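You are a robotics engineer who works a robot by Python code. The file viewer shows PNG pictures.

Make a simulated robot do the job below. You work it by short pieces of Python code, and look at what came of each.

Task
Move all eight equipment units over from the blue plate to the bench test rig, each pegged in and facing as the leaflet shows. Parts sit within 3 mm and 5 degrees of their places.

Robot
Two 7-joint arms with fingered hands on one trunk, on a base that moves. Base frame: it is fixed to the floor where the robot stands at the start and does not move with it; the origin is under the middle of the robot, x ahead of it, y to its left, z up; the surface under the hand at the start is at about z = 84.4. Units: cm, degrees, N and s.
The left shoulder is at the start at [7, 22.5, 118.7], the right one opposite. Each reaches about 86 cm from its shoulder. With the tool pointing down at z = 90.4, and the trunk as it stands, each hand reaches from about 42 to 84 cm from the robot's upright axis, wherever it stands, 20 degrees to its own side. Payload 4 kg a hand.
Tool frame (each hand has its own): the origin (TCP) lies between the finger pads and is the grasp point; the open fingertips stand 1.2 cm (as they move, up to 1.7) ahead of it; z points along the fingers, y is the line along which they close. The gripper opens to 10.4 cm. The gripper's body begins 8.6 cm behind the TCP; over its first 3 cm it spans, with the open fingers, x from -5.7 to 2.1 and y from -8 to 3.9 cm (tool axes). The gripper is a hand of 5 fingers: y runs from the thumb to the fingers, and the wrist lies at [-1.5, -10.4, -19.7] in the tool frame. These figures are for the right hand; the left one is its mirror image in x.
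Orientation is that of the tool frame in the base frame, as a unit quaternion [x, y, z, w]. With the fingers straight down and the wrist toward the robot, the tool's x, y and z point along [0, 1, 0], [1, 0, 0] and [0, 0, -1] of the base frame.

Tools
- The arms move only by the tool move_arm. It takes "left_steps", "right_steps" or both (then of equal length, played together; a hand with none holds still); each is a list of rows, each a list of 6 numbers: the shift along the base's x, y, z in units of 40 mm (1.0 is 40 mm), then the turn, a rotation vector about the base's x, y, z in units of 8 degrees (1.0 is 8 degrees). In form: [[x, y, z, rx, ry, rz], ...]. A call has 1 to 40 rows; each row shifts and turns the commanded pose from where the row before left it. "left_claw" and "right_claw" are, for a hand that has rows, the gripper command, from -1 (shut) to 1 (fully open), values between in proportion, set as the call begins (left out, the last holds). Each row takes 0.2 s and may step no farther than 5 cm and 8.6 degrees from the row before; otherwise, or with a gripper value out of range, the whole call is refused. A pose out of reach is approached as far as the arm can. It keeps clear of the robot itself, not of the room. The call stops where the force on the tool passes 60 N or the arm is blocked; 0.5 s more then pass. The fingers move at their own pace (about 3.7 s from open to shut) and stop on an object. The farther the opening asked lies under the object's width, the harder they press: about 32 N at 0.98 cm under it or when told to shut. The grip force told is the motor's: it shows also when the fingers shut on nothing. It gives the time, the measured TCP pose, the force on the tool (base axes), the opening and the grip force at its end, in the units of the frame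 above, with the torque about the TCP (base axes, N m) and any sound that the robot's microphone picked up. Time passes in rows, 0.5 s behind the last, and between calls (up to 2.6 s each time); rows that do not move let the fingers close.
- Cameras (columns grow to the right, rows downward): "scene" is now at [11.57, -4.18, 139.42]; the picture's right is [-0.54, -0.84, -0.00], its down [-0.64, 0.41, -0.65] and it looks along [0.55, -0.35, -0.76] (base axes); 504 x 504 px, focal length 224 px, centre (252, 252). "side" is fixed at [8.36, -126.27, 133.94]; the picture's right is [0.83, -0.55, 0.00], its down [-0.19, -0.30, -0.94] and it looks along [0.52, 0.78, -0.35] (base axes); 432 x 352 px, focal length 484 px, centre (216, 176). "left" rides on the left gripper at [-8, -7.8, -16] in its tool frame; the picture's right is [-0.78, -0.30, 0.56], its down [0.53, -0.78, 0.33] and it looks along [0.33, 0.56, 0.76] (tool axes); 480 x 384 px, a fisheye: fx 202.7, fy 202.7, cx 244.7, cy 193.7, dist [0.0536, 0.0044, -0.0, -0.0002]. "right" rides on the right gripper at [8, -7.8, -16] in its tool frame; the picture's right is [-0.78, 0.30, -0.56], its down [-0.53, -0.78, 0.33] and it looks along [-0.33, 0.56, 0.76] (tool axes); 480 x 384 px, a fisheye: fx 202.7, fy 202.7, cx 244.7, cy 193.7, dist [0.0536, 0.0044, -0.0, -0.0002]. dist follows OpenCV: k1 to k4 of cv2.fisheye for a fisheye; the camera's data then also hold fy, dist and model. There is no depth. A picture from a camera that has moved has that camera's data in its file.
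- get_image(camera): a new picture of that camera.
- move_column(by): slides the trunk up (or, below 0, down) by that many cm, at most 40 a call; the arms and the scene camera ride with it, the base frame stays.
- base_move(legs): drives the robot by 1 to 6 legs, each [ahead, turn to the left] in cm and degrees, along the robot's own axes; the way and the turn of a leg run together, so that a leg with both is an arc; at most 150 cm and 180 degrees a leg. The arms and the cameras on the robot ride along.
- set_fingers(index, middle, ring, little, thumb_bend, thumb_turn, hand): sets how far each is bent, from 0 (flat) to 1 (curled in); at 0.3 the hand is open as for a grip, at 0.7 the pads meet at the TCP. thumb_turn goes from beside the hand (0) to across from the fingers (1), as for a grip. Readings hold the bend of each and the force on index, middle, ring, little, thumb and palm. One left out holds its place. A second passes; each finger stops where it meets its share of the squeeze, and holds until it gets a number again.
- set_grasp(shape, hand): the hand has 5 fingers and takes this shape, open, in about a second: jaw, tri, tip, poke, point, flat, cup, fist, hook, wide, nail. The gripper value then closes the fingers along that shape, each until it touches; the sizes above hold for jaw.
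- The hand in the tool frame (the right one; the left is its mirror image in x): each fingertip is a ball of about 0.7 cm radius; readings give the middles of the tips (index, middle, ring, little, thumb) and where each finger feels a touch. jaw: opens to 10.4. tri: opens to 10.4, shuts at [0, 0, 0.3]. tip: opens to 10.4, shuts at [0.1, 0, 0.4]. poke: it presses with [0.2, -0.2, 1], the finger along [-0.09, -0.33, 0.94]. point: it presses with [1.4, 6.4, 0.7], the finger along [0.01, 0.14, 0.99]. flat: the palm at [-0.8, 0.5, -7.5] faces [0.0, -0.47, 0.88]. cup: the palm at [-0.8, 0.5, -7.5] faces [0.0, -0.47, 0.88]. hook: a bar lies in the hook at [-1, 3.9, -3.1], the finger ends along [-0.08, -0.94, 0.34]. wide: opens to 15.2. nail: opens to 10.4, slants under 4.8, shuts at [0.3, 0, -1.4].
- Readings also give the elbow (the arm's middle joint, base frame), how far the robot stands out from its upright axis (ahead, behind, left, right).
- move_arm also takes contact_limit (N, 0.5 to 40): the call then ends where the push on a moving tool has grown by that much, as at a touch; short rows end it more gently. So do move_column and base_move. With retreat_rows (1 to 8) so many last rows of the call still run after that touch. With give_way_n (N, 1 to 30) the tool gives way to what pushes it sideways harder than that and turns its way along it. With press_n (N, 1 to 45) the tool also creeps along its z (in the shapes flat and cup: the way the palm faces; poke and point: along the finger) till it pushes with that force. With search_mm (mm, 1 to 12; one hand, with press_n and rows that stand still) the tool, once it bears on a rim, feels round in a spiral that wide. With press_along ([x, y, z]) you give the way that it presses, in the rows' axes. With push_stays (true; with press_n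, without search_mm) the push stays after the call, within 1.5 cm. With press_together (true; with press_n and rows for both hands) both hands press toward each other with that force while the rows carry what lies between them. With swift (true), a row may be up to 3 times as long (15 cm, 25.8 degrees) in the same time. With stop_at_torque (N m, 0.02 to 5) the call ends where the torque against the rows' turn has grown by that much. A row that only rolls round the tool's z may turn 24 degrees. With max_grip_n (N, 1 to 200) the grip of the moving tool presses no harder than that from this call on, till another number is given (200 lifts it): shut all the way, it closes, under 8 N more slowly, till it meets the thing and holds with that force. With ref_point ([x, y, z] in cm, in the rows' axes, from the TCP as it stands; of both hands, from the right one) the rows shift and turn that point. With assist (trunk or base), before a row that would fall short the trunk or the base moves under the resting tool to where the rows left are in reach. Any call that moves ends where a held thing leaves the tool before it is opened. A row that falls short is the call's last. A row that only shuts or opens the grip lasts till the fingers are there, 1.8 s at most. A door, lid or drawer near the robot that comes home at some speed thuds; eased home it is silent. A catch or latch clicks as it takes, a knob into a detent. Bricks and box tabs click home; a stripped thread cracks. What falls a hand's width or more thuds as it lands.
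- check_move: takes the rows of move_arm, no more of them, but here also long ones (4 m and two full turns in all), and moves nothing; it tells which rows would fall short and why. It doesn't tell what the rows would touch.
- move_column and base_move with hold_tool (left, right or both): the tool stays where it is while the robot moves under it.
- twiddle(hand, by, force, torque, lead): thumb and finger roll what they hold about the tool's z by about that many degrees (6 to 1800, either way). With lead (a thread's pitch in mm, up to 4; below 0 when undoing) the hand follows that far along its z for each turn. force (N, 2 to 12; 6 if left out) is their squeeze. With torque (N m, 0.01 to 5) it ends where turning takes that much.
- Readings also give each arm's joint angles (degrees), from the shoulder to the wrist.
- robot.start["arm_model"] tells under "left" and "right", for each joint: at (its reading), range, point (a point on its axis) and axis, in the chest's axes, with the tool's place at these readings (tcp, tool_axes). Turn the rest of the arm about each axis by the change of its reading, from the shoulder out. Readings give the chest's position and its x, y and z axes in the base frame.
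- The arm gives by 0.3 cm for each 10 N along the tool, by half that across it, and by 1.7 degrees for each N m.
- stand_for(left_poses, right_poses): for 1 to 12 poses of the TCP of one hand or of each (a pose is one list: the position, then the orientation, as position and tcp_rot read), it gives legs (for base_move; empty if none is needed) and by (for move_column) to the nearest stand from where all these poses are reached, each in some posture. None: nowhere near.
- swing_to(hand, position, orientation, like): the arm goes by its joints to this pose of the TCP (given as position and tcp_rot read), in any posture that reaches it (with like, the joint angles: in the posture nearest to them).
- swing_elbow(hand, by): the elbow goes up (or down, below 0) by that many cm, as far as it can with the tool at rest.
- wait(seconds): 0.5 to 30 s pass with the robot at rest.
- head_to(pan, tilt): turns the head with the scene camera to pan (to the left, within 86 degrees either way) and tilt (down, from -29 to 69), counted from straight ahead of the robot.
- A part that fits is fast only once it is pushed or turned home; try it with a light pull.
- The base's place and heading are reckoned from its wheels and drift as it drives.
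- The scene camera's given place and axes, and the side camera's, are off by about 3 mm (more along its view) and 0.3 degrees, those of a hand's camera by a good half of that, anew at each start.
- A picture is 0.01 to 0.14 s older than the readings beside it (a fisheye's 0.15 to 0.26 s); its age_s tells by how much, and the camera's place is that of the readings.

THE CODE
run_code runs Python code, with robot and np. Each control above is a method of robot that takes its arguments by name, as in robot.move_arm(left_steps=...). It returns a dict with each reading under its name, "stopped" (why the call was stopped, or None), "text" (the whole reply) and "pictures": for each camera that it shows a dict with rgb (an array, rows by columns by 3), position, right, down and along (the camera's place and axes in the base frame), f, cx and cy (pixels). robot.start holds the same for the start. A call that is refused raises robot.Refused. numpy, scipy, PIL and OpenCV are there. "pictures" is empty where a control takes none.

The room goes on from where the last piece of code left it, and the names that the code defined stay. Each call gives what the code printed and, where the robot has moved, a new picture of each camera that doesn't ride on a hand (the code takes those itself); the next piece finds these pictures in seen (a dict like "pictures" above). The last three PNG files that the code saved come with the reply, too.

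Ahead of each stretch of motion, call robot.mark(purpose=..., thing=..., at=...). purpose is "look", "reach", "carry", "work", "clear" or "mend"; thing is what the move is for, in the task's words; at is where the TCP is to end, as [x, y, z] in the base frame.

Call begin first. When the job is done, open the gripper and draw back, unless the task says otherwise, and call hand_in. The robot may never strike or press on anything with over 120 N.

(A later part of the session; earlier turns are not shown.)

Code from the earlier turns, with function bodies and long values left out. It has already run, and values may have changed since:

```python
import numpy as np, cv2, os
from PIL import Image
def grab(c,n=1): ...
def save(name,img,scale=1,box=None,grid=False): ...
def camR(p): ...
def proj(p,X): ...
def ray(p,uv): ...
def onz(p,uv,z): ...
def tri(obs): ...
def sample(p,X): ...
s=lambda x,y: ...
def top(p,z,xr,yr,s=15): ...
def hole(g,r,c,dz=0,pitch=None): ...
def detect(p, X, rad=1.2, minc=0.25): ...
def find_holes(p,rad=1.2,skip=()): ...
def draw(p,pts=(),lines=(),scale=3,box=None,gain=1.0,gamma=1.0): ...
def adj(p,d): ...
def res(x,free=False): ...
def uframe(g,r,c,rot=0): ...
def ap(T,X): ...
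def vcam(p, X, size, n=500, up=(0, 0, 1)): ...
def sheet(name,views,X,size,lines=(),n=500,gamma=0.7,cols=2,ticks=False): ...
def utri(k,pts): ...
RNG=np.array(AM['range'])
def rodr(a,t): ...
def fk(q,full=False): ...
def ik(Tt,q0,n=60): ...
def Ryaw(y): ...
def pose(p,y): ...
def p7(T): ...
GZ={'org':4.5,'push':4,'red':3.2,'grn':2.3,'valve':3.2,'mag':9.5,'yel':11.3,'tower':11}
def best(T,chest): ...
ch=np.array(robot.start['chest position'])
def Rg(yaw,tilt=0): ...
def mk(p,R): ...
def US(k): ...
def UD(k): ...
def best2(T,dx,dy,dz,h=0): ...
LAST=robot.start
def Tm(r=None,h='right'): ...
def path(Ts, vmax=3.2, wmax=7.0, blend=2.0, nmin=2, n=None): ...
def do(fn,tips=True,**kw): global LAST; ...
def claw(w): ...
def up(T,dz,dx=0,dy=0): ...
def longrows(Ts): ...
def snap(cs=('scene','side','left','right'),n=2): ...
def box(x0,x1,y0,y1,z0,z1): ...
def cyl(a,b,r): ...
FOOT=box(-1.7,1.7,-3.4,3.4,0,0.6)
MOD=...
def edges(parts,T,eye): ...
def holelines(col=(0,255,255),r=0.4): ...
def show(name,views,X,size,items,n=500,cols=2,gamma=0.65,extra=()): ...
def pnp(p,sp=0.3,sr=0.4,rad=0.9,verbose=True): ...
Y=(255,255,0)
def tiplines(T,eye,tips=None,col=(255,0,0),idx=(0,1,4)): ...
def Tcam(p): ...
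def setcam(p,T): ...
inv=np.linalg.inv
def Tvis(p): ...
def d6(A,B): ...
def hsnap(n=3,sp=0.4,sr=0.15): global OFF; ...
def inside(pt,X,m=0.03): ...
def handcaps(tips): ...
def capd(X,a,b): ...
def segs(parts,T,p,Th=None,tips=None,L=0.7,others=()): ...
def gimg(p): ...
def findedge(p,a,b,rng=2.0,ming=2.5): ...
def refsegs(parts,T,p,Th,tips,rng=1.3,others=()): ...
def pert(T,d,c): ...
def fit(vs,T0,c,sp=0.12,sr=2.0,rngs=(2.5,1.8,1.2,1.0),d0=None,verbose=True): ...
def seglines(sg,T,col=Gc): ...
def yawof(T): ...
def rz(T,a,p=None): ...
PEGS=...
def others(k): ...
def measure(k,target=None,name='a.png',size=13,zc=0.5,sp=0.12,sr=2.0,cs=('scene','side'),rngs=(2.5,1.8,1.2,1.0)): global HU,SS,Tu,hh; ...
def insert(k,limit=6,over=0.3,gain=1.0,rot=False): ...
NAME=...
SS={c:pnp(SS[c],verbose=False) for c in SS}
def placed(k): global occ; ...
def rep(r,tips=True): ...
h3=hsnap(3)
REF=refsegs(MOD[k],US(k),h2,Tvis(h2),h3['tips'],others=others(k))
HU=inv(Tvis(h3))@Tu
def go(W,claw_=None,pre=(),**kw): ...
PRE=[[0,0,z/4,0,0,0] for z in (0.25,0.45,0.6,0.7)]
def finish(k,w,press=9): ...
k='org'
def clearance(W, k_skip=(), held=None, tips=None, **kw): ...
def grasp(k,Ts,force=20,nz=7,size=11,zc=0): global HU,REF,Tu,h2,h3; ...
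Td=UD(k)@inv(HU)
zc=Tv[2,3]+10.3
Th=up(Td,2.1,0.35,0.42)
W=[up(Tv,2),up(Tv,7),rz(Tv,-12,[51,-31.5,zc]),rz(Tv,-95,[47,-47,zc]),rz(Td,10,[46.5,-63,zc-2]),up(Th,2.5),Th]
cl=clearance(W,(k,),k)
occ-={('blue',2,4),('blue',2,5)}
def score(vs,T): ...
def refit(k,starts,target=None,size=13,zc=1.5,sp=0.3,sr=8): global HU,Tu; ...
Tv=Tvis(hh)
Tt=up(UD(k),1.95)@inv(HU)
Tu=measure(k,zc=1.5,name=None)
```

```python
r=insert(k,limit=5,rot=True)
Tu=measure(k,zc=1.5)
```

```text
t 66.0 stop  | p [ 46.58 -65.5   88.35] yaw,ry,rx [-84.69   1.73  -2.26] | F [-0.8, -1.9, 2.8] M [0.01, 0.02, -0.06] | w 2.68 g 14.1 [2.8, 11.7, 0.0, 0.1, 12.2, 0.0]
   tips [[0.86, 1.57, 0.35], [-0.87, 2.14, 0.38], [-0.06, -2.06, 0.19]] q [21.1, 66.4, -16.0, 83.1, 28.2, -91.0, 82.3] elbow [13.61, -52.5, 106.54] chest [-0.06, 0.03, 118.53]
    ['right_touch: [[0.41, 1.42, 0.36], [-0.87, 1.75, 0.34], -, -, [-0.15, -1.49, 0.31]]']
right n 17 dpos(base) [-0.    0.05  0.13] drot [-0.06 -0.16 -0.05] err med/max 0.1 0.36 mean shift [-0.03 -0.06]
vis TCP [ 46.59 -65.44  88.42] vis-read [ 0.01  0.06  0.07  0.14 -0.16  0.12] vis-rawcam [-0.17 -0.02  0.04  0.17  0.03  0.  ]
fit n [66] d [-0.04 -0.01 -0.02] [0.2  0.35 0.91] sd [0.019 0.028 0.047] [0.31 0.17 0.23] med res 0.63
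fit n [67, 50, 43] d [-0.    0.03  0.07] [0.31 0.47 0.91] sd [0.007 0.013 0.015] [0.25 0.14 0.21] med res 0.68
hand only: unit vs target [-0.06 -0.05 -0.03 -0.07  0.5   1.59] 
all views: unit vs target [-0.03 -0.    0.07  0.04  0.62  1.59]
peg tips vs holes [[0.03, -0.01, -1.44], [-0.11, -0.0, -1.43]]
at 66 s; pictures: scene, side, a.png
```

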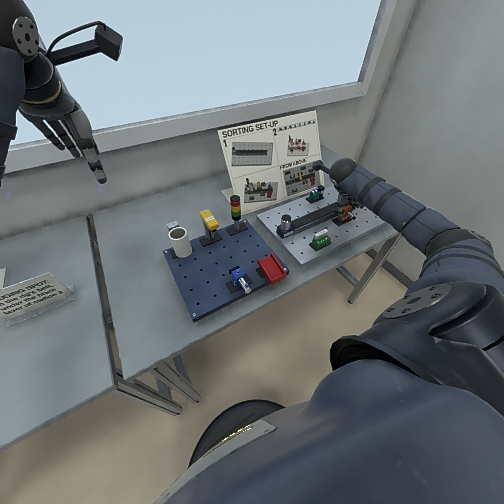

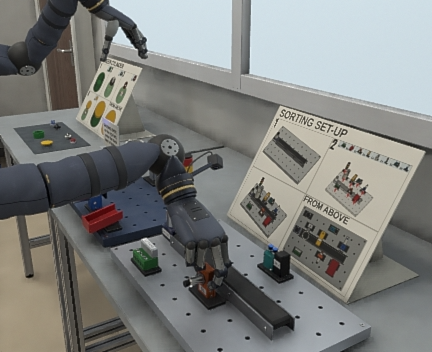

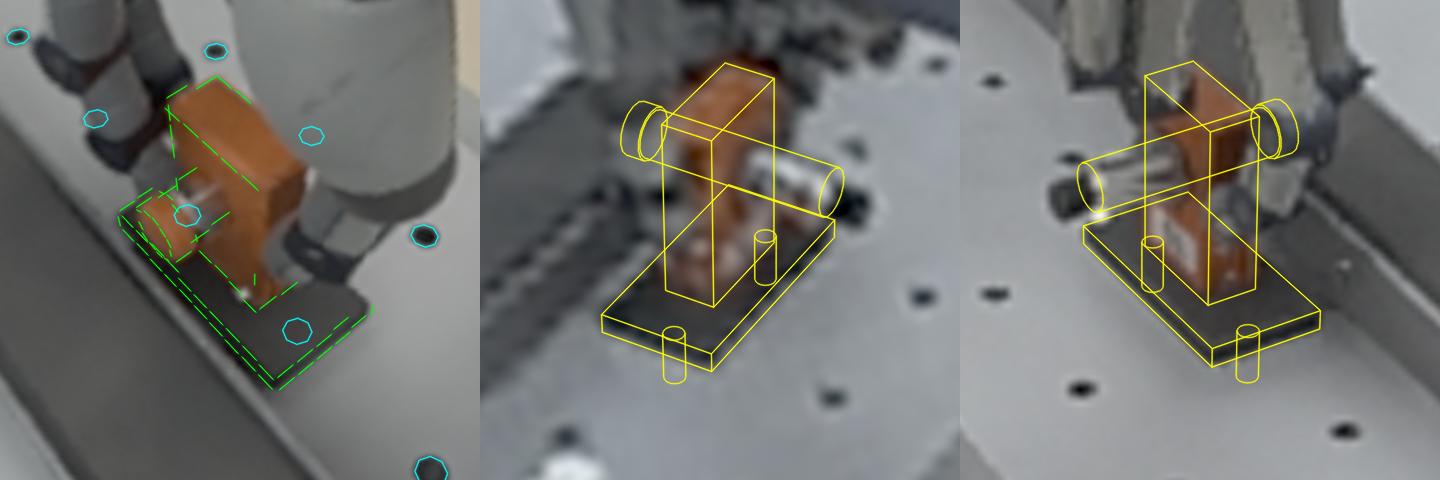

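```python
h,e=finish(k,6.4,press=7)
assert np.abs(e[:3]).max()<0.2 and LAST['right_gripper_width']>5.3
placed(k)
def sweep(T,chest):
    Tt=T.copy(); Tt[:3,3]-=chest; global RNG
    keep=RNG.copy(); RNG=keep.copy(); RNG[[0,1,2,4,6]]=[-400,400]; RNG[5]=[-179,-1]
    out=[]
    try:
        q,e=ik(Tt,[45,40,-20,80,40,-80,0],200)
        if e>0: return None
        for sg in (1,-1):
            qq=q.copy(); nv=None
            for i in range(28):
                _,ps,axs=fk(qq,True); J=np.vstack([np.cross(axs,Tt[:3,3]-ps).T,20*axs.T]); n=np.linalg.svd(J)[2][-1]
                n=n*sg if nv is None else n*np.sign(n@nv); nv=n
                qq,e=ik(Tt,qq+9*n)
                if e==0: out.append((np.minimum(qq-keep[:,0],keep[:,1]-qq).min(),qq.copy()))
    finally: RNG=keep
    return max(out,key=lambda t:t[0])
for kk,y,tl in [('push',90,15),('push',90,20),('red',-90,0),('red',-90,10),('yel',-90,0),('yel',90,-30),('mag',-90,0),('mag',90,-15),('mag',90,-20),('tower',0,0),('tower',-45,0),('tower',45,0)]:
    o=[]
    for dz in (0,8,12,16,20):
        g=mk([0,0,GZ[kk]],Rg(y,tl)); m=[sweep(U@g,ch+[0,0,dz]) for U in (US(kk),UD(kk))]
        o.append('%d:%s/%s'%(dz,*[None if b is None else int(b[0]) for b in m]))
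        if dz==12: qs=None if m[0] is None else m[0][1].round()
    print(kk,y,tl,*o,qs)
Tv=Tvis(h)
for kk in ('red','yel'):
    a=US(kk)@mk([0,0,GZ[kk]],Rg(-90)); print(robot.check_move(right_steps=longrows([Tv,up(Tv,12),up(a,8),a]))['text'][:500])
```

```text
t 66.6 stop  | p [ 46.59 -65.5   88.32] yaw,ry,rx [-84.69   1.61  -2.37] | F [-1.4, -1.1, 6.0] M [0.03, 0.05, -0.02] | w 2.7 g 14.2 [2.7, 11.5, 0.0, 0.1, 13.2, 0.0]
    ['right_mean force: [-1.25, -0.23, 4.32]', 'right_touch: [[0.39, 1.43, 0.21], [-0.84, 1.84, 0.37], -, -, [-0.14, -1.47, 0.31]]']
t 69.3 stop  | p [ 46.53 -65.43  88.48] yaw,ry,rx [-84.46   1.73  -2.26] | F [-0.6, -0.1, -0.6] M [-0.02, -0.02, -0.03] | w 6.27 g 0.1 [0.1, 0.1, 0.1, 0.0, 0.0, 0.0]
   tips [[0.83, 3.76, 0.4], [-0.81, 3.99, 0.44], [-0.02, -4.02, 0.35]] q [21.2, 66.4, -15.9, 83.0, 28.3, -91.0, 82.1] elbow [13.8, -52.68, 106.42] chest [0.08, -0.04, 118.68]
    ['right_mean force: [-0.21, 0.08, 0.2]']
right n 17 dpos(base) [ 0.09 -0.16 -0.12] drot [-0.08 -0.13  0.06] err med/max 0.08 0.29 mean shift [-0.11  0.02]
vis TCP [ 46.65 -65.48  88.39] vis-read [ 0.12 -0.05 -0.09  0.12 -0.13 -0.08] vis-rawcam [-0.08 -0.1   0.17  0.11 -0.07 -0.01]
fit n [62] d [-0.07 -0.05 -0.01] [-0.44  0.46  1.08] sd [0.021 0.026 0.057] [0.34 0.19 0.26] med res 0.8
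released vs place [-0.07 -0.05 -0.01 -0.44  0.46  1.08]
push 90 15 0:45/37 8:50/19 12:52/None 16:53/None 20:54/None [ 54.  51. -80.  87. 110. -62. -62.]
push 90 20 0:43/43 8:47/29 12:48/7 16:50/None 20:49/None [ 55.  48. -80.  82. 113. -67. -63.]
red -90 0 0:8/47 8:9/45 12:11/37 16:14/24 20:17/None [  63.   46.  -99.  105.   50. -103.  160.]
red -90 10 0:6/55 8:11/54 12:14/48 16:18/38 20:22/23 [  -1.   -4.   -3.  111.  -43. -100.   86.]
yel -90 0 0:19/31 8:22/37 12:22/39 16:26/44 20:28/43 [  87.   11. -118.   56.   79.  -92.  139.]
yel 90 -30 0:54/21 8:58/None 12:61/None 16:66/None 20:64/None [ 63.  48. -79.  82.  99. -37. -79.]
mag -90 0 0:17/25 8:18/30 12:17/34 16:14/37 20:None/39 [  79.   -5. -111.   35.   74.  -96.  136.]
mag 90 -15 0:57/33 8:55/35 12:54/30 16:51/17 20:48/None [ 71.  31. -89.  68. 106. -44. -69.]
mag 90 -20 0:60/36 8:58/39 12:56/38 16:54/29 20:51/6 [ 71.  33. -90.  73. 101. -39. -67.]
tower 0 0 0:49/62 8:52/66 12:55/69 16:59/68 20:64/62 [ 68.  53. -86.  88.  48. -49.  52.]
tower -45 0 0:33/42 8:37/47 12:40/51 16:42/54 20:45/58 [  81.   41. -104.   84.   46.  -75.  104.]
tower 45 0 0:61/49 8:66/50 12:68/46 16:65/39 20:60/29 [ 63.  52. -74.  72.  95. -47. -32.]
every row is in reach
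right fingertips at the last pose, as now bent (base frame): [[43.4, -33.5, 86.8], [41.6, -33.6, 86.8], [40.1, -28.8, 92.8], [38.9, -28.6, 93.4], [42.7, -25.6, 86.9]]
every row is in reach
right fingertips at the last pose, as now bent (base frame): [[63.7, -24.2, 94.9], [61.9, -24.3, 94.9], [60.5, -19.6, 100.9], [59.3, -19.3, 101.5], [63.1, -16.4, 95.0]]
at 69 s; pictures: scene, side
```

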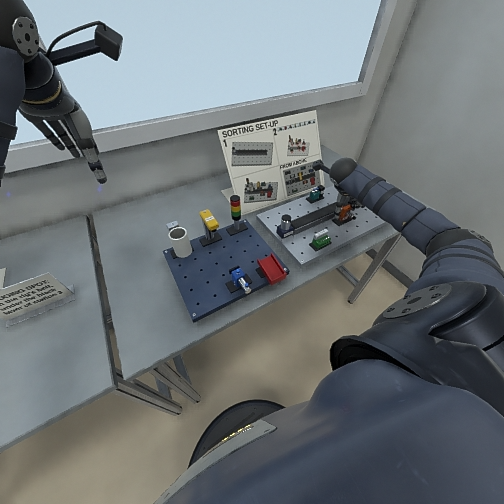

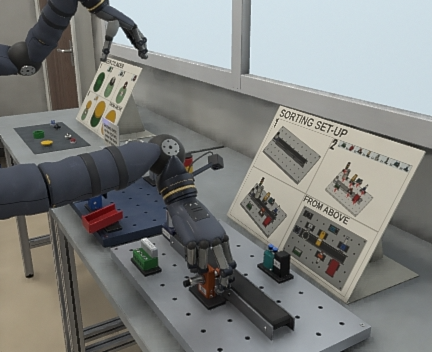

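```python
k='red'; Tv=Tvis(h); Ts=US(k)@mk([-0.3,-0.15,3.1],Rg(-90)); Th=up(Ts,3.0); zc=84.35+11
robot.mark(purpose='reach',thing=NAME[k],at=Ts[:3,3].tolist())
W=[Tv,up(Tv,5),mk([45,-60,zc],Ryaw(-88)),mk([42.5,-35,zc-1],Th[:3,:3]),up(Th,2),Th]
cl=clearance(W); print(cl)
assert min(v for j,v in cl.items() if j not in('red','org'))>1.0
r=go(W,claw_=7.8)
OFF=np.array([0.0,0.05,0]); h1=hsnap(4); print('to grasp',d6(Tvis(h1),Ts))
Image.fromarray(np.hstack([show(None,[h1],Ts[:3,3],14,it,n=550,cols=1,extra=tiplines(Tvis(h1),h1['position'])+holelines()) for it in ([],[(MOD[k],US(k),Y)])])).save('a.png')
```

```text
{'grn': 4.3, 'valve': 11.3, 'org': 1.3, 'push': 3.8, 'red': 1.3, 'mag': 12.1, 'yel': 8.8, 'tower': 12.4, 'motor': 6.3, 'leaflet': 20.4}
16 rows
t 73.0 stop  | p [ 42.23 -29.74  90.12] yaw,ry,rx [-92.06   0.12  -0.23] | F [-0.6, -1.3, 0.8] M [0.02, 0.01, 0.0] | w 7.61 g 0.0 [0.0, 0.0, 0.0, 0.1, 0.1, 0.0]
   tips [[0.87, 4.66, 0.36], [-0.89, 4.64, 0.36], [-0.05, -4.69, 0.32]] q [91.5, 50.3, -109.2, 120.4, 70.8, -109.6, 162.9] elbow [29.73, -46.51, 118.36] chest [0.1, -0.02, 118.73]
right n 35 dpos(base) [-0.27 -0.16 -0.03] drot [ 0.08 -0.07  0.22] err med/max 0.13 0.31 mean shift [0.23 0.26]
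vis TCP [ 42.02 -29.85  90.06] vis-read [-0.21 -0.11 -0.06 -0.06 -0.26 -0.1 ] vis-rawcam [-0.33 -0.12  0.2  -0.15 -0.14 -0.11]
to grasp [ 0.31 -0.04 -2.61  0.28  0.14  0.09]
at 73 s; pictures: scene, side, a.png
```

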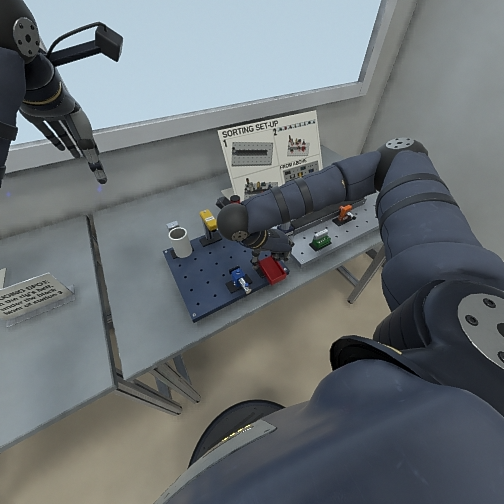

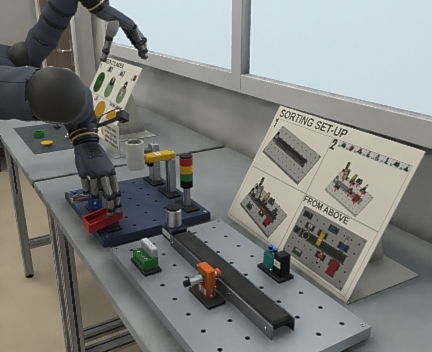

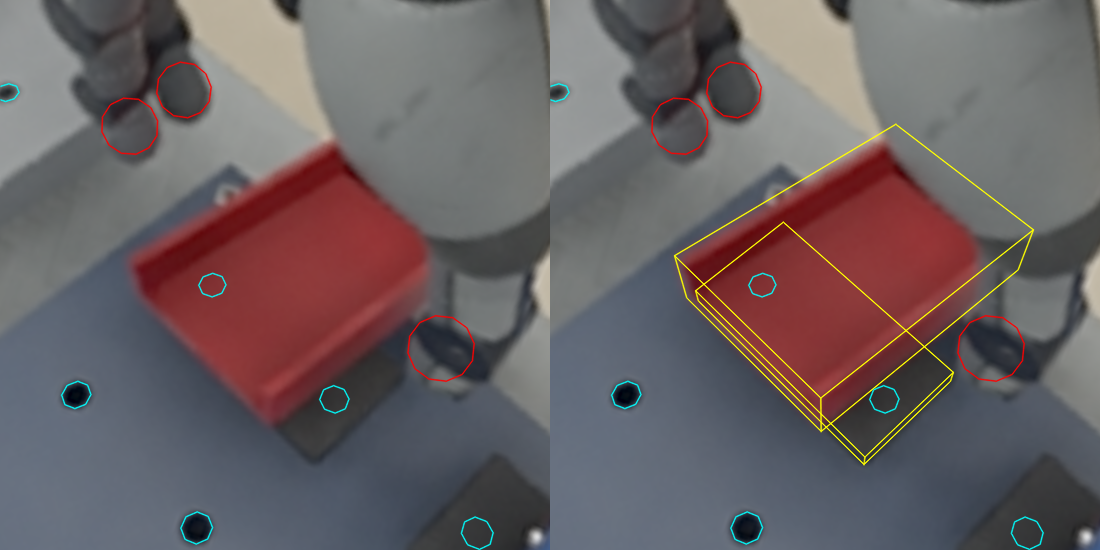

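```python
def sh(*a):
    b=box(*a)[1]; b[:,2]+=0.75+(b[:,0]+5.45)*1.57/7.85; return ('box',b)
MOD['red']=[FOOT,sh(-5.45,2.4,-2.3,2.3,0,.45),sh(-5.45,2.4,2.1,2.5,0,1.9),sh(-5.45,2.4,-2.5,-2.1,0,1.9),sh(-5.45,-5.05,-2.3,2.3,0,1.9)]
grasp(k,Ts,20,zc=-0.5,size=12)
```

```text
t 74.2 stop  | p [ 42.65 -29.75  87.41] yaw,ry,rx [-92.18   0.34   0.01] | F [-1.4, 0.5, -0.5] M [-0.01, -0.02, -0.06] | w 7.61 g 0.1 [0.1, 0.1, 0.1, 0.1, 0.0, 0.0]
right n 34 dpos(base) [0.1  0.12 0.15] drot [-0.04 -0.09  0.04] err med/max 0.13 3.98 mean shift [-0.13  0.01]
vis TCP [ 42.57 -29.7   87.45] vis-read [-0.08  0.05  0.04  0.17 -0.11  0.07] vis-rawcam [-0.09 -0.15  0.17 -0.04 -0.05 -0.13]
to grasp [-0.24 -0.18 -0.01 -0.17 -0.23  0.03]
t 76.2 stop  | p [ 42.4  -29.87  87.52] yaw,ry,rx [-92.18   0.34   0.12] | F [-0.3, -0.3, -0.2] M [0.01, -0.02, 0.05] | w 4.29 g 20.1 [10.0, 9.2, 0.1, 0.0, 18.9, 0.0]
   tips [[0.93, 2.83, 0.41], [-0.95, 2.83, 0.39], [0.02, -2.92, 0.31]] q [88.4, 49.7, -110.1, 118.1, 68.1, -107.2, 162.5] elbow [29.96, -46.31, 117.78] chest [0.08, -0.04, 118.73]
    ['right_mean force: [-0.08, -0.29, 0.28]', 'right_touch: [[0.94, 2.51, 0.33], [-0.91, 2.53, 0.41], -, -, [-0.01, -2.48, 0.24]]']
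right n 33 dpos(base) [ 0.   -0.11 -0.12] drot [ 0.   -0.08  0.08] err med/max 0.13 0.35 mean shift [-0.01 -0.07]
vis TCP [ 42.36 -29.93  87.43] vis-read [-0.04 -0.06 -0.09  0.05 -0.1   0.07] vis-rawcam [-0.27 -0.01  0.09 -0.02 -0.12 -0.13]
fit n [58] d [ 0.06 -0.01  0.02] [-0.09 -0.36  0.27] sd [0.018 0.022 0.037] [0.28 0.25 0.19] med res 0.25
at 76 s; pictures: scene, side, a.png
```

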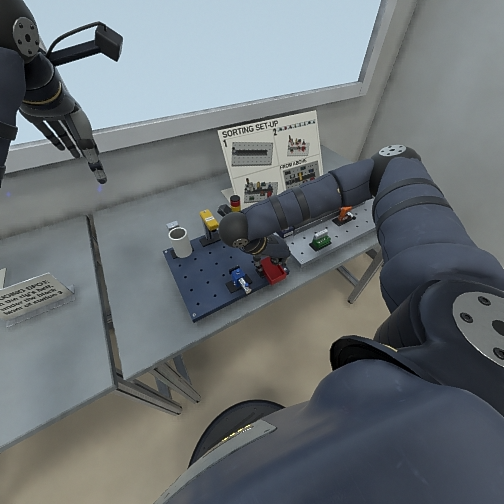

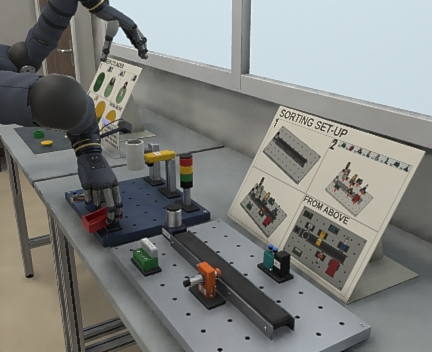

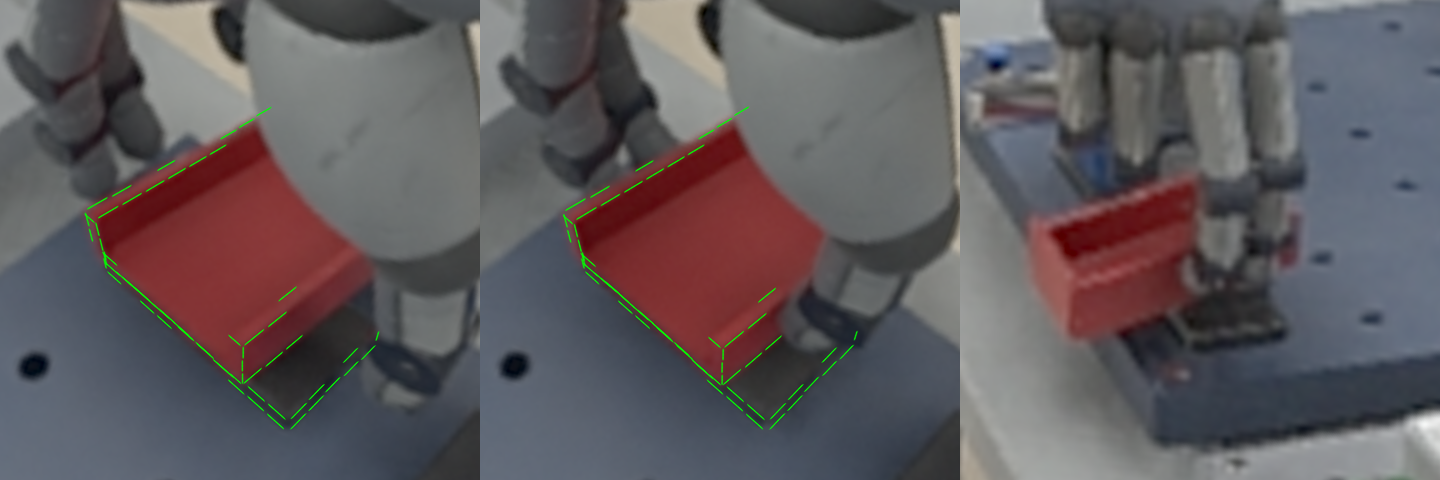

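```python
Tv=Tvis(h3); Td=UD(k)@inv(HU); zc=Tv[2,3]+10; Th=up(Td,2.1,0.05,0.05)
W=[up(Tv,2),up(Tv,4.5),mk([43,-41,zc],Tv[:3,:3]),mk([45.4,-73,zc],Td[:3,:3]),up(Th,4),Th]
cl=clearance(W,(k,),k); print(cl); assert min(cl.values())>1.2
robot.mark(purpose='carry',thing=NAME[k],at=Td[:3,3].tolist())
r=go(W,pre=PRE)
occ-={('blue',4,4),('blue',4,5)}; OFF=np.array([0.,0.0,-0.05])
Tu=measure(k,zc=1)
```

```text
{'grn': 3.8, 'valve': 12.1, 'org': 2.5, 'push': 3.7, 'mag': 11.7, 'yel': 8.2, 'tower': 11.9, 'motor': 5.6, 'leaflet': 20.3}
24 rows
t 82.0 stop  | p [ 45.69 -75.7   89.48] yaw,ry,rx [-92.52   0.68   0.36] | F [-0.3, 0.1, -1.0] M [-0.02, -0.03, 0.0] | w 4.15 g 19.8 [9.0, 9.5, 0.0, 0.0, 18.5, 0.0]
   tips [[0.8, 2.9, 0.35], [-0.95, 2.83, 0.39], [0.02, -2.92, 0.31]] q [92.5, 74.9, -114.0, 58.4, 63.5, -66.6, 87.9] elbow [17.22, -53.77, 118.54] chest [0.11, -0.04, 118.74]
    ['right_touch: [[0.82, 2.49, 0.4], [-0.91, 2.51, 0.45], -, -, [0.0, -2.5, 0.28]]']
right n 9 dpos(base) [0.05 0.06 0.  ] drot [-0.05 -0.07 -0.02] err med/max 0.05 0.17 mean shift [-0.06 -0.09]
vis TCP [ 45.79 -75.63  89.4 ] vis-read [ 0.1   0.07 -0.08  0.07 -0.14  0.06] vis-rawcam [-0.04 -0.05  0.05  0.09  0.07 -0.04]
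fit n [57] d [ 0.01 -0.01 -0.1 ] [-0.26  1.39 -0.2 ] sd [0.015 0.018 0.04 ] [0.29 0.31 0.21] med res 0.77
fit n [57, 80, 66] d [-0.05  0.   -0.13] [-0.6   0.83 -0.58] sd [0.007 0.009 0.013] [0.24 0.21 0.14] med res 0.72
hand only: unit vs target [ 0.06 -0.11  1.88 -0.1   1.32 -0.29] 
all views: unit vs target [ 0.03 -0.12  1.85 -0.44  0.77 -0.67]
peg tips vs holes [[0.04, -0.13, 0.33], [-0.01, -0.13, 0.38]]
at 82 s; pictures: scene, side, a.png
```

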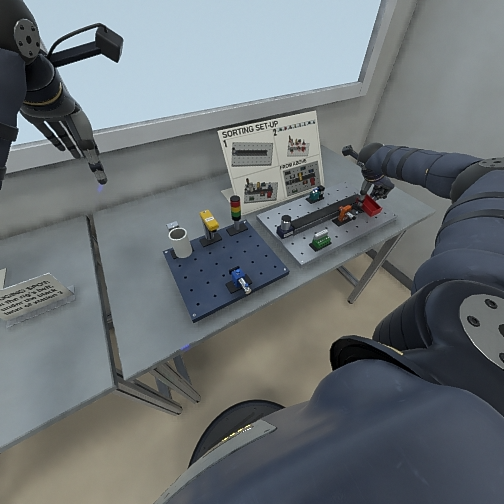

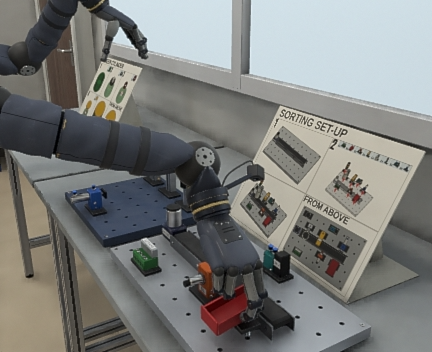

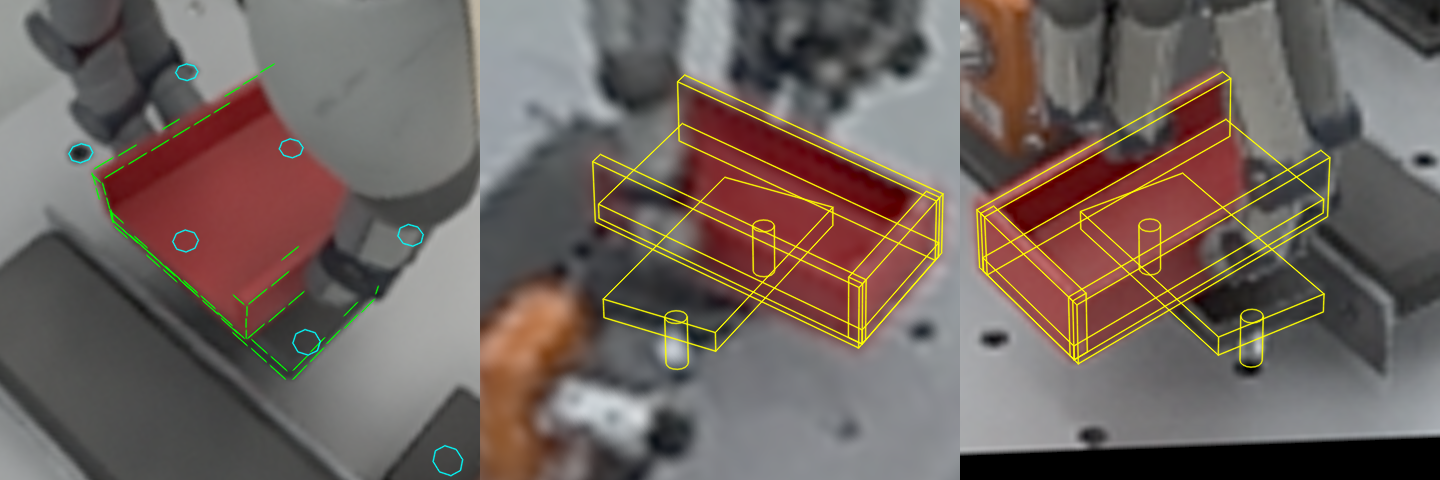

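```python
r=insert(k,limit=6,over=0.35)
Tu=measure(k,zc=1)
```

```text
t 84.4 stop  | p [ 45.6  -75.51  87.6 ] yaw,ry,rx [-92.52   0.68   0.36] | F [-0.8, -2.1, 0.2] M [-0.02, -0.01, 0.02] | w 4.15 g 19.9 [9.6, 10.2, 0.0, 0.0, 18.2, 0.0]
   tips [[0.8, 2.98, 0.45], [-0.9, 3.04, 0.41], [0.02, -2.92, 0.31]] q [89.4, 73.8, -114.1, 57.0, 64.3, -64.1, 89.3] elbow [17.99, -53.98, 117.87] chest [0.07, -0.02, 118.75]
    ['right_touch: [[0.8, 2.49, 0.45], [-0.88, 2.53, 0.42], -, -, [-0.01, -2.49, 0.31]]']
right n 9 dpos(base) [-0.02 -0.09  0.05] drot [ 0.03 -0.09 -0.  ] err med/max 0.07 0.1 mean shift [-0.02  0.1 ]
vis TCP [ 45.73 -75.53  87.54] vis-read [ 0.13 -0.02 -0.06  0.07 -0.15  0.09] vis-rawcam [-0.23 -0.01  0.1  -0.02 -0.01  0.01]
fit n [60] d [ 0.04 -0.02  0.03] [-0.1  -1.14  0.43] sd [0.015 0.019 0.038] [0.3  0.28 0.22] med res 0.63
fit n [57, 82, 65] d [-0.01 -0.03 -0.04] [-0.23 -0.83  0.03] sd [0.007 0.009 0.013] [0.25 0.22 0.16] med res 0.66
hand only: unit vs target [ 0.08 -0.04  0.02 -0.55 -0.38 -0.21] 
all views: unit vs target [ 0.02 -0.06 -0.04 -0.67 -0.07 -0.61]
peg tips vs holes [[0.05, -0.08, -1.57], [-0.01, -0.08, -1.51]]
at 84 s; pictures: scene, side, a.png
```

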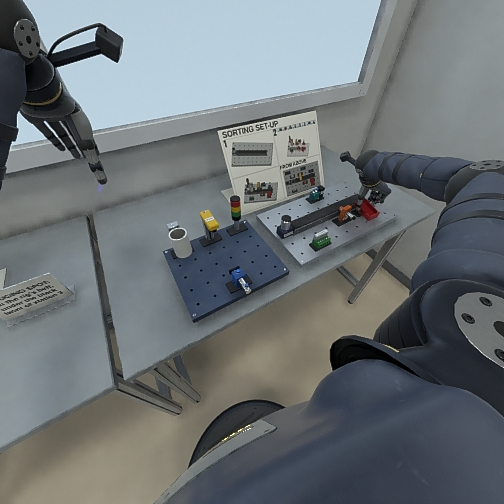

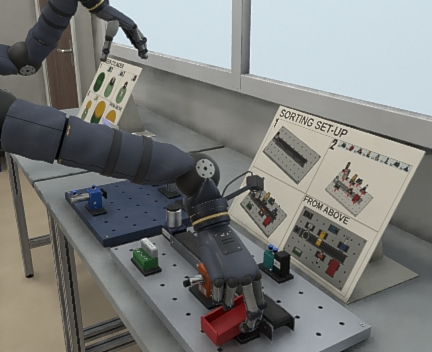

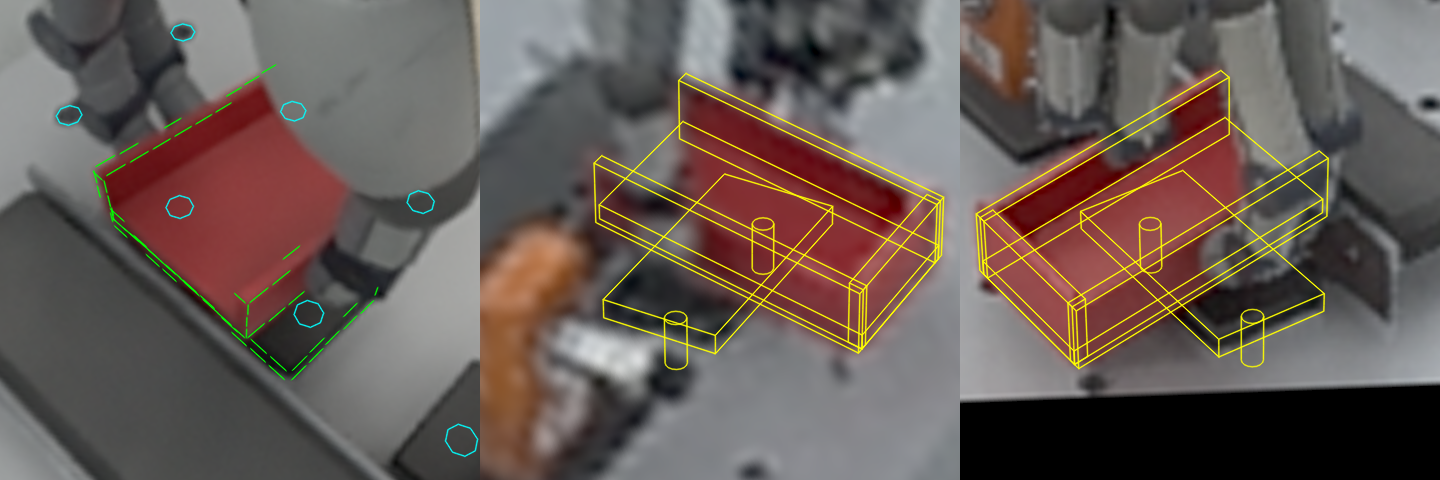

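```python
h,e=finish(k,7.0,press=9)
assert np.abs(e[:3]).max()<0.2 and LAST['right_gripper_width']>6.2
placed(k)
k='push'; Tv=Tvis(h); Ts=US(k)@mk([0.1,0.15,3.9],Rg(90,15)); Th=up(Ts,3.4,-0.25,-0.35); zc=84.35+11
print(Ts[:3,2])
robot.mark(purpose='reach',thing=NAME[k],at=Ts[:3,3].tolist())
W=[Tv,up(Tv,5.5),rz(Tv,12,[45.5,-73,zc]),mk([43.5,-46,zc],Rg(0,7)),rz(Th,-10,[42.8,-22,zc]),up(Th,2),Th]
cl=clearance(W); print(cl)
assert min(v for j,v in cl.items() if j not in('red','push'))>1.0
r=go(W,claw_=5.6)
OFF=np.array([0.25,0.35,0]); h1=hsnap(4); print('to grasp',d6(Tvis(h1),Ts))
MOD['push']=[FOOT,box(-1.35,1.35,-1.4,1.4,.6,5.3),cyl([-5.6,0,4],[-1.35,0,4],.75),cyl([0,0,5.85],[0,0,6.3],.48)]
Image.fromarray(np.hstack([show(None,[h1],Ts[:3,3],14,it,n=550,cols=1,extra=tiplines(Tvis(h1),h1['position'])+holelines()) for it in ([],[(MOD[k],US(k),Y)])])).save('a.png')
```

```text
t 84.9 stop  | p [ 45.61 -75.52  87.56] yaw,ry,rx [-92.41   0.45   0.35] | F [-0.7, -0.2, 5.5] M [0.03, 0.0, 0.01] | w 4.17 g 19.8 [9.4, 10.0, 0.1, 0.0, 19.2, 0.1]
    ['right_mean force: [-1.29, -0.64, 2.9]', 'right_touch: [[0.81, 2.49, 0.35], [-0.82, 2.52, 0.43], -, -, [-0.02, -2.54, 0.4]]']
t 87.7 stop  | p [ 45.76 -75.53  87.42] yaw,ry,rx [-92.52   0.57   0.36] | F [0.2, 0.4, 1.0] M [-0.02, -0.03, 0.03] | w 7.07 g 0.0 [0.0, 0.0, 0.0, 0.0, 0.1, 0.0]
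   tips [[0.91, 4.19, 0.42], [-0.74, 4.24, 0.45], [-0.04, -4.34, 0.3]] q [89.1, 73.5, -113.9, 56.5, 64.5, -63.9, 89.0] elbow [17.92, -53.62, 117.99] chest [-0.0, 0.1, 118.72]
    ['right_mean force: [-0.33, -0.04, 0.35]']
right n 9 dpos(base) [-0.11 -0.06  0.1 ] drot [-0.09 -0.06  0.04] err med/max 0.05 0.11 mean shift [0.1  0.06]
vis TCP [ 45.82 -75.6   87.44] vis-read [ 0.06 -0.07  0.02  0.07 -0.1   0.05] vis-rawcam [-0.23  0.01  0.1   0.11  0.02 -0.18]
fit n [57] d [ 0.11 -0.09 -0.01] [-0.83 -1.11  0.06] sd [0.021 0.023 0.043] [0.29 0.27 0.2 ] med res 0.85
released vs place [ 0.11 -0.09 -0.01 -0.83 -1.11  0.06]
[-0.259  0.009 -0.966]
{'grn': 5.3, 'valve': 12.5, 'org': 2.6, 'push': 2.1, 'red': 0.7, 'mag': 8.9, 'yel': 6.1, 'tower': 11.1, 'motor': 3.2, 'leaflet': 19.6}
28 rows
t 93.7 stop  | p [ 42.91 -19.89  91.41] yaw,ry,rx [87.84 14.94  0.63] | F [-0.2, 0.1, -0.5] M [0.01, -0.01, 0.0] | w 5.6 g 0.1 [0.1, 0.0, 0.1, 0.0, 0.1, 0.1]
   tips [[0.85, 3.51, 0.46], [-0.9, 3.49, 0.39], [-0.03, -3.67, 0.27]] q [92.2, 58.2, -108.5, 101.3, 128.8, -60.7, -56.4] elbow [25.84, -49.56, 119.01] chest [0.03, 0.03, 118.94]
right n 11 dpos(base) [-0.06 -0.1   0.29] drot [ 0.14 -0.14 -0.11] err med/max 0.08 0.16 mean shift [-0.03  0.03]
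vis TCP [ 43.01 -19.59  91.7 ] vis-read [0.1  0.3  0.29 0.1  0.15 0.27] vis-rawcam [0.07 0.24 0.5  0.   0.01 0.13]
to grasp [ 0.09 -0.02 -3.46 -0.17 -0.1  -0.25]
at 94 s; pictures: scene, side, a.png
```

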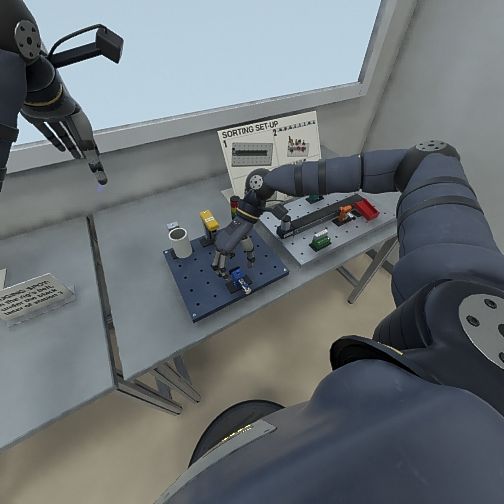

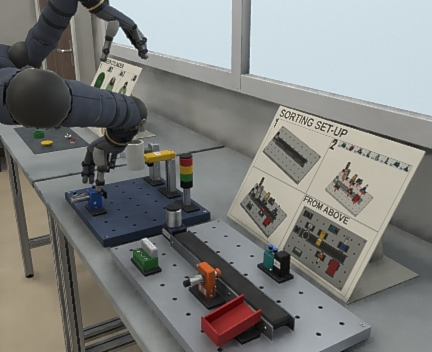

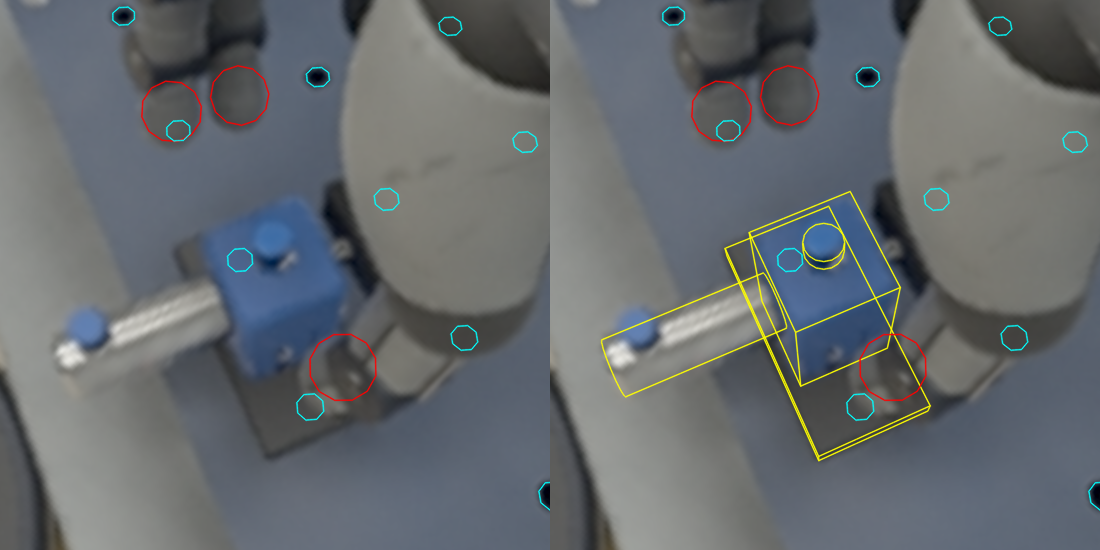

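```python
MOD['push'].append(cyl([-4.7,0,5.25],[-4.7,0,5.7],.48))
grasp(k,Ts,20,nz=8,zc=-0.5,size=13)
```

```text
t 95.2 stop  | p [ 43.1  -20.05  88.05] yaw,ry,rx [87.72 14.93  0.65] | F [-0.2, 0.3, -0.3] M [-0.04, 0.02, 0.01] | w 5.6 g 0.0 [0.0, 0.0, 0.0, 0.1, 0.0, 0.1]
right n 7 dpos(base) [-0.02  0.18 -0.47] drot [ 0.09 -0.14 -0.06] err med/max 0.06 0.14 mean shift [ 0.29 -0.24]
vis TCP [ 43.11 -19.54  87.87] vis-read [ 0.01  0.51 -0.18  0.05  0.16  0.18] vis-rawcam [ 0.11  0.39 -0.01 -0.02  0.05  0.1 ]
to grasp [-0.01 -0.07  0.38 -0.11 -0.11 -0.05]
t 98.5 stop  | p [ 43.07 -20.03  88.05] yaw,ry,rx [87.72 14.93  0.65] | F [0.2, 1.0, 0.1] M [0.02, 0.01, -0.01] | w 2.04 g 19.7 [11.0, 9.6, 0.0, 0.0, 18.7, 0.0]
   tips [[0.84, 1.8, 0.46], [-0.86, 1.87, 0.34], [0.08, -1.82, 0.34]] q [89.2, 56.7, -110.5, 99.2, 128.7, -57.3, -59.6] elbow [26.85, -48.83, 117.77] chest [-0.0, 0.01, 118.83]
    ['right_mean force: [-0.45, 1.93, 0.18]', 'right_touch: [[0.8, 1.32, 0.35], [-0.87, 1.21, 0.47], -, -, [0.03, -1.53, 0.35]]']
right n 8 dpos(base) [ 0.07 -0.03 -0.03] drot [ 0.07 -0.1  -0.05] err med/max 0.05 0.13 mean shift [-0.03  0.  ]
vis TCP [ 43.09 -19.51  87.84] vis-read [ 0.02  0.52 -0.21  0.07  0.13  0.15] vis-rawcam [ 0.12  0.39 -0.03 -0.04  0.01  0.07]
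fit n [96] d [ 0.04 -0.04 -0.04] [ 0.05 -0.24 -0.08] sd [0.01  0.018 0.033] [0.21 0.13 0.15] med res 0.39
at 99 s; pictures: scene, side, a.png
```

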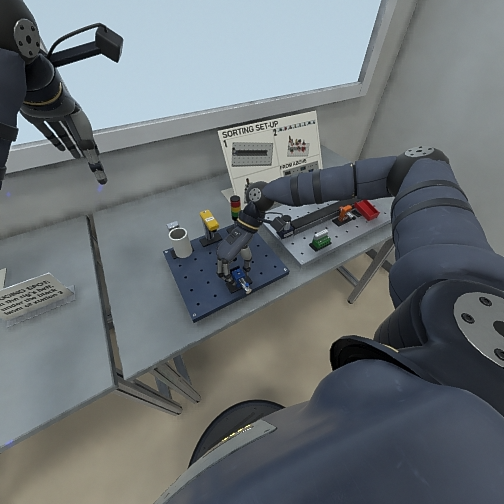

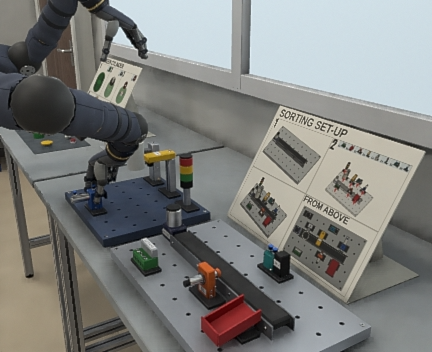

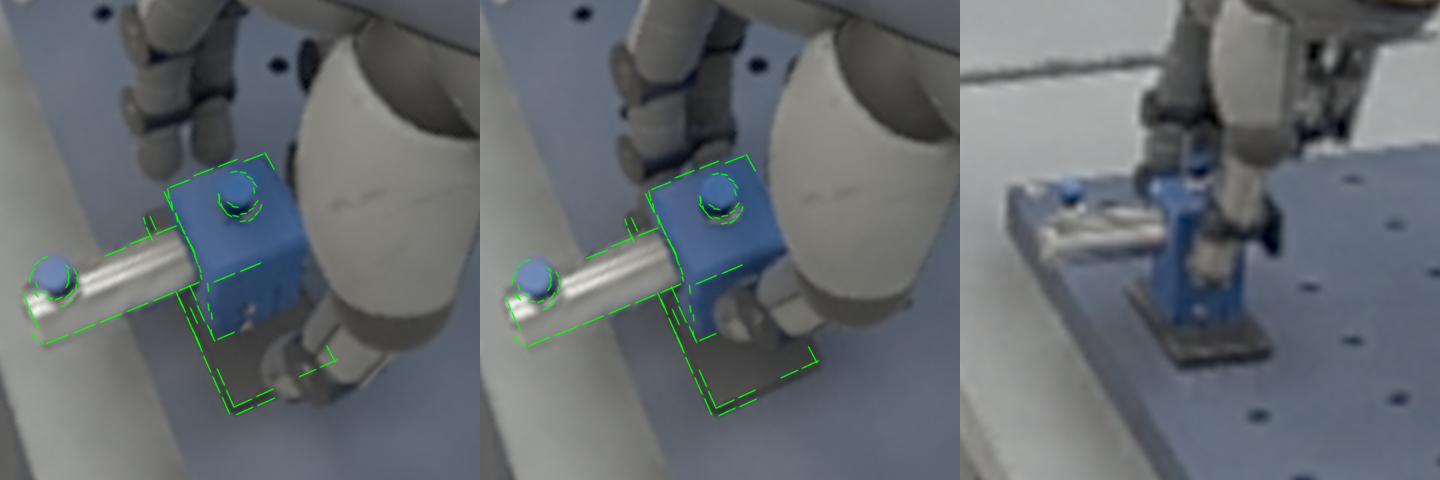

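```python
Tv=Tvis(h3); Td=UD(k)@inv(HU); zc=Tv[2,3]+10.3; Th=up(Td,2.1,0.25,0.42)
W=[up(Tv,2),up(Tv,6),rz(Tv,-15,[43,-23,zc-1]),rz(Tv,-95,[45,-46,zc]),rz(Td,12,[54.8,-73,zc]),up(Th,3.5),Th]
cl=clearance(W,(k,),k); print(cl); assert min(v for j,v in cl.items() if j!='red')>1.2 and cl['red']>0.3
robot.mark(purpose='carry',thing=NAME[k],at=Td[:3,3].tolist())
r=go(W,pre=PRE)
occ-={('blue',4,2),('blue',4,3)}; OFF=np.array([0.,0.0,-0.05])
Tu=measure(k,zc=1.5,size=14)
```

```text
{'grn': 4.1, 'valve': 3.4, 'org': 4.2, 'red': 2.9, 'mag': 8.1, 'yel': 5.6, 'tower': 10.8, 'motor': 3.5, 'leaflet': 8.8}
32 rows
t 105.3 stop  | p [ 55.85 -75.9   89.86] yaw,ry,rx [-92.03 -14.82  -0.5 ] | F [0.0, -0.3, -2.6] M [-0.02, 0.02, -0.03] | w 2.03 g 20.2 [10.5, 8.8, 0.0, 0.0, 19.2, 0.0]
   tips [[0.91, 1.67, 0.34], [-0.86, 1.87, 0.34], [-0.07, -1.98, 0.3]] q [86.5, 63.5, -110.6, 41.4, 69.5, -51.5, 90.7] elbow [23.31, -51.27, 117.03] chest [0.09, -0.12, 118.67]
    ['right_touch: [[0.88, 1.41, 0.51], [-0.94, 1.31, 0.4], -, -, [-0.02, -1.53, 0.25]]']
right n 6 dpos(base) [ 0.05 -0.09  0.4 ] drot [ 0.01 -0.02  0.01] err med/max 0.11 5.44 mean shift [0.01 0.14]
vis TCP [ 55.92 -75.99  90.21] vis-read [ 0.07 -0.09  0.35  0.04 -0.    0.09] vis-rawcam [-0.18 -0.04  0.39 -0.04 -0.04 -0.09]
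fit n [92] d [-0.01  0.03  0.02] [-0.03  0.81  0.27] sd [0.006 0.017 0.039] [0.23 0.13 0.16] med res 0.56
fit n [94, 56, 39] d [-0.03 -0.   -0.08] [0.3  0.86 0.21] sd [0.005 0.01  0.018] [0.2  0.13 0.14] med res 0.91
hand only: unit vs target [-0.07  0.07  2.35  0.12  1.28  0.38] 
all views: unit vs target [-0.09  0.05  2.25  0.45  1.34  0.31]
peg tips vs holes [[-0.11, 0.07, 0.73], [-0.14, 0.07, 0.76]]
at 105 s; pictures: scene, side, a.png
```

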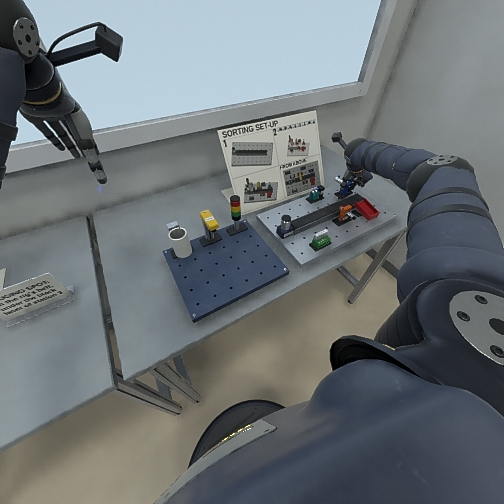

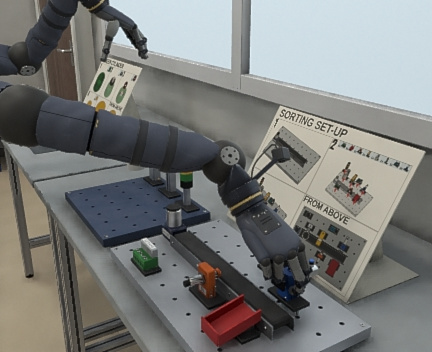

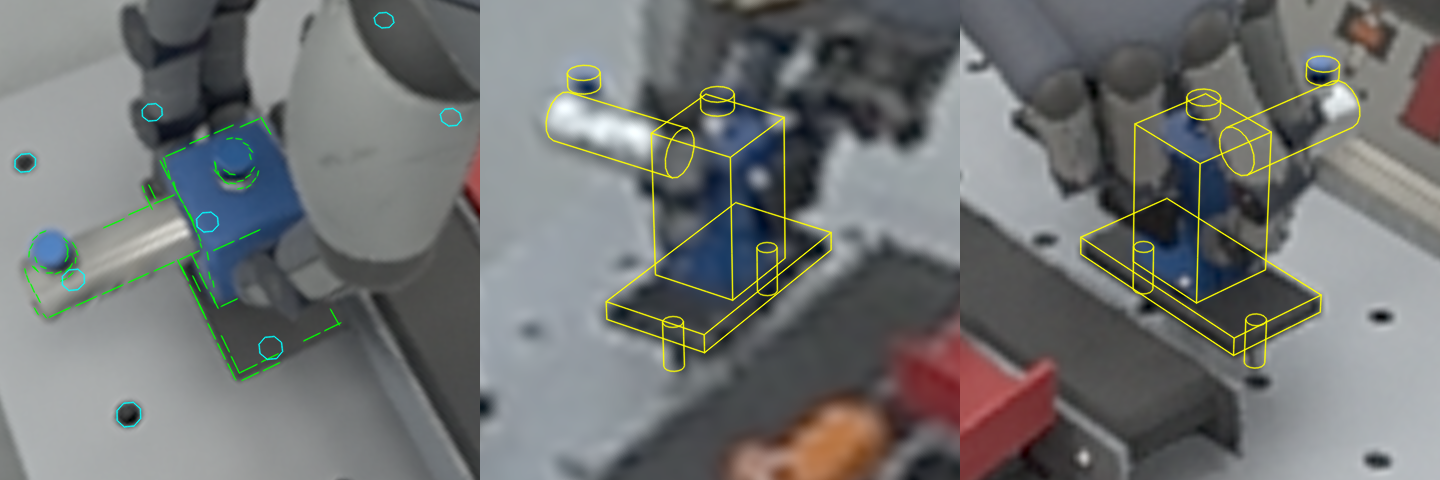

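```python
r=insert(k,limit=6,rot=True,gain=0.8)
Tu=measure(k,zc=1.5,size=14)
```

```text
t 108.1 stop stopped in row 10 (right hand): the force on the tool changed by as much as was asked; the | p [ 55.82 -76.13  87.96] yaw,ry,rx [-92.46 -16.19  -1.04] | F [0.7, -0.7, 0.7] M [0.02, 0.02, -0.04] | w 2.02 g 20.1 [11.0, 9.1, 0.1, 0.0, 19.8, 0.0]
   tips [[0.91, 1.67, 0.34], [-0.79, 1.81, 0.39], [-0.07, -1.98, 0.3]] q [83.2, 63.3, -110.1, 41.1, 68.8, -48.4, 94.2] elbow [23.02, -51.0, 116.12] chest [0.07, -0.07, 118.66]
    ['right_touch: [[0.87, 1.3, 0.39], [-0.88, 1.3, 0.43], -, -, [0.02, -1.45, 0.3]]']
right n 5 dpos(base) [-0.08  0.18 -0.49] drot [ 0.01 -0.13  0.  ] err med/max 0.1 0.15 mean shift [-0.07 -0.26]
vis TCP [ 55.86 -76.02  87.8 ] vis-read [ 0.04  0.11 -0.16  0.07 -0.17  0.01] vis-rawcam [-0.09  0.09  0.07  0.01 -0.04  0.12]
fit n [97] d [0.04 0.   0.04] [0.37 0.44 1.01] sd [0.006 0.016 0.038] [0.23 0.14 0.15] med res 0.69
fit n [95, 53, 35] d [0.05 0.05 0.21] [-0.17  0.56  1.07] sd [0.005 0.01  0.018] [0.19 0.13 0.15] med res 0.73
hand only: unit vs target [-0.04  0.03 -0.11  0.42  0.24  0.83] 
all views: unit vs target [-0.03  0.04  0.05 -0.12  0.36  0.89]
peg tips vs holes [[-0.0, 0.03, -1.45], [-0.08, 0.04, -1.46]]
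at 108 s; pictures: scene, side, a.png
```

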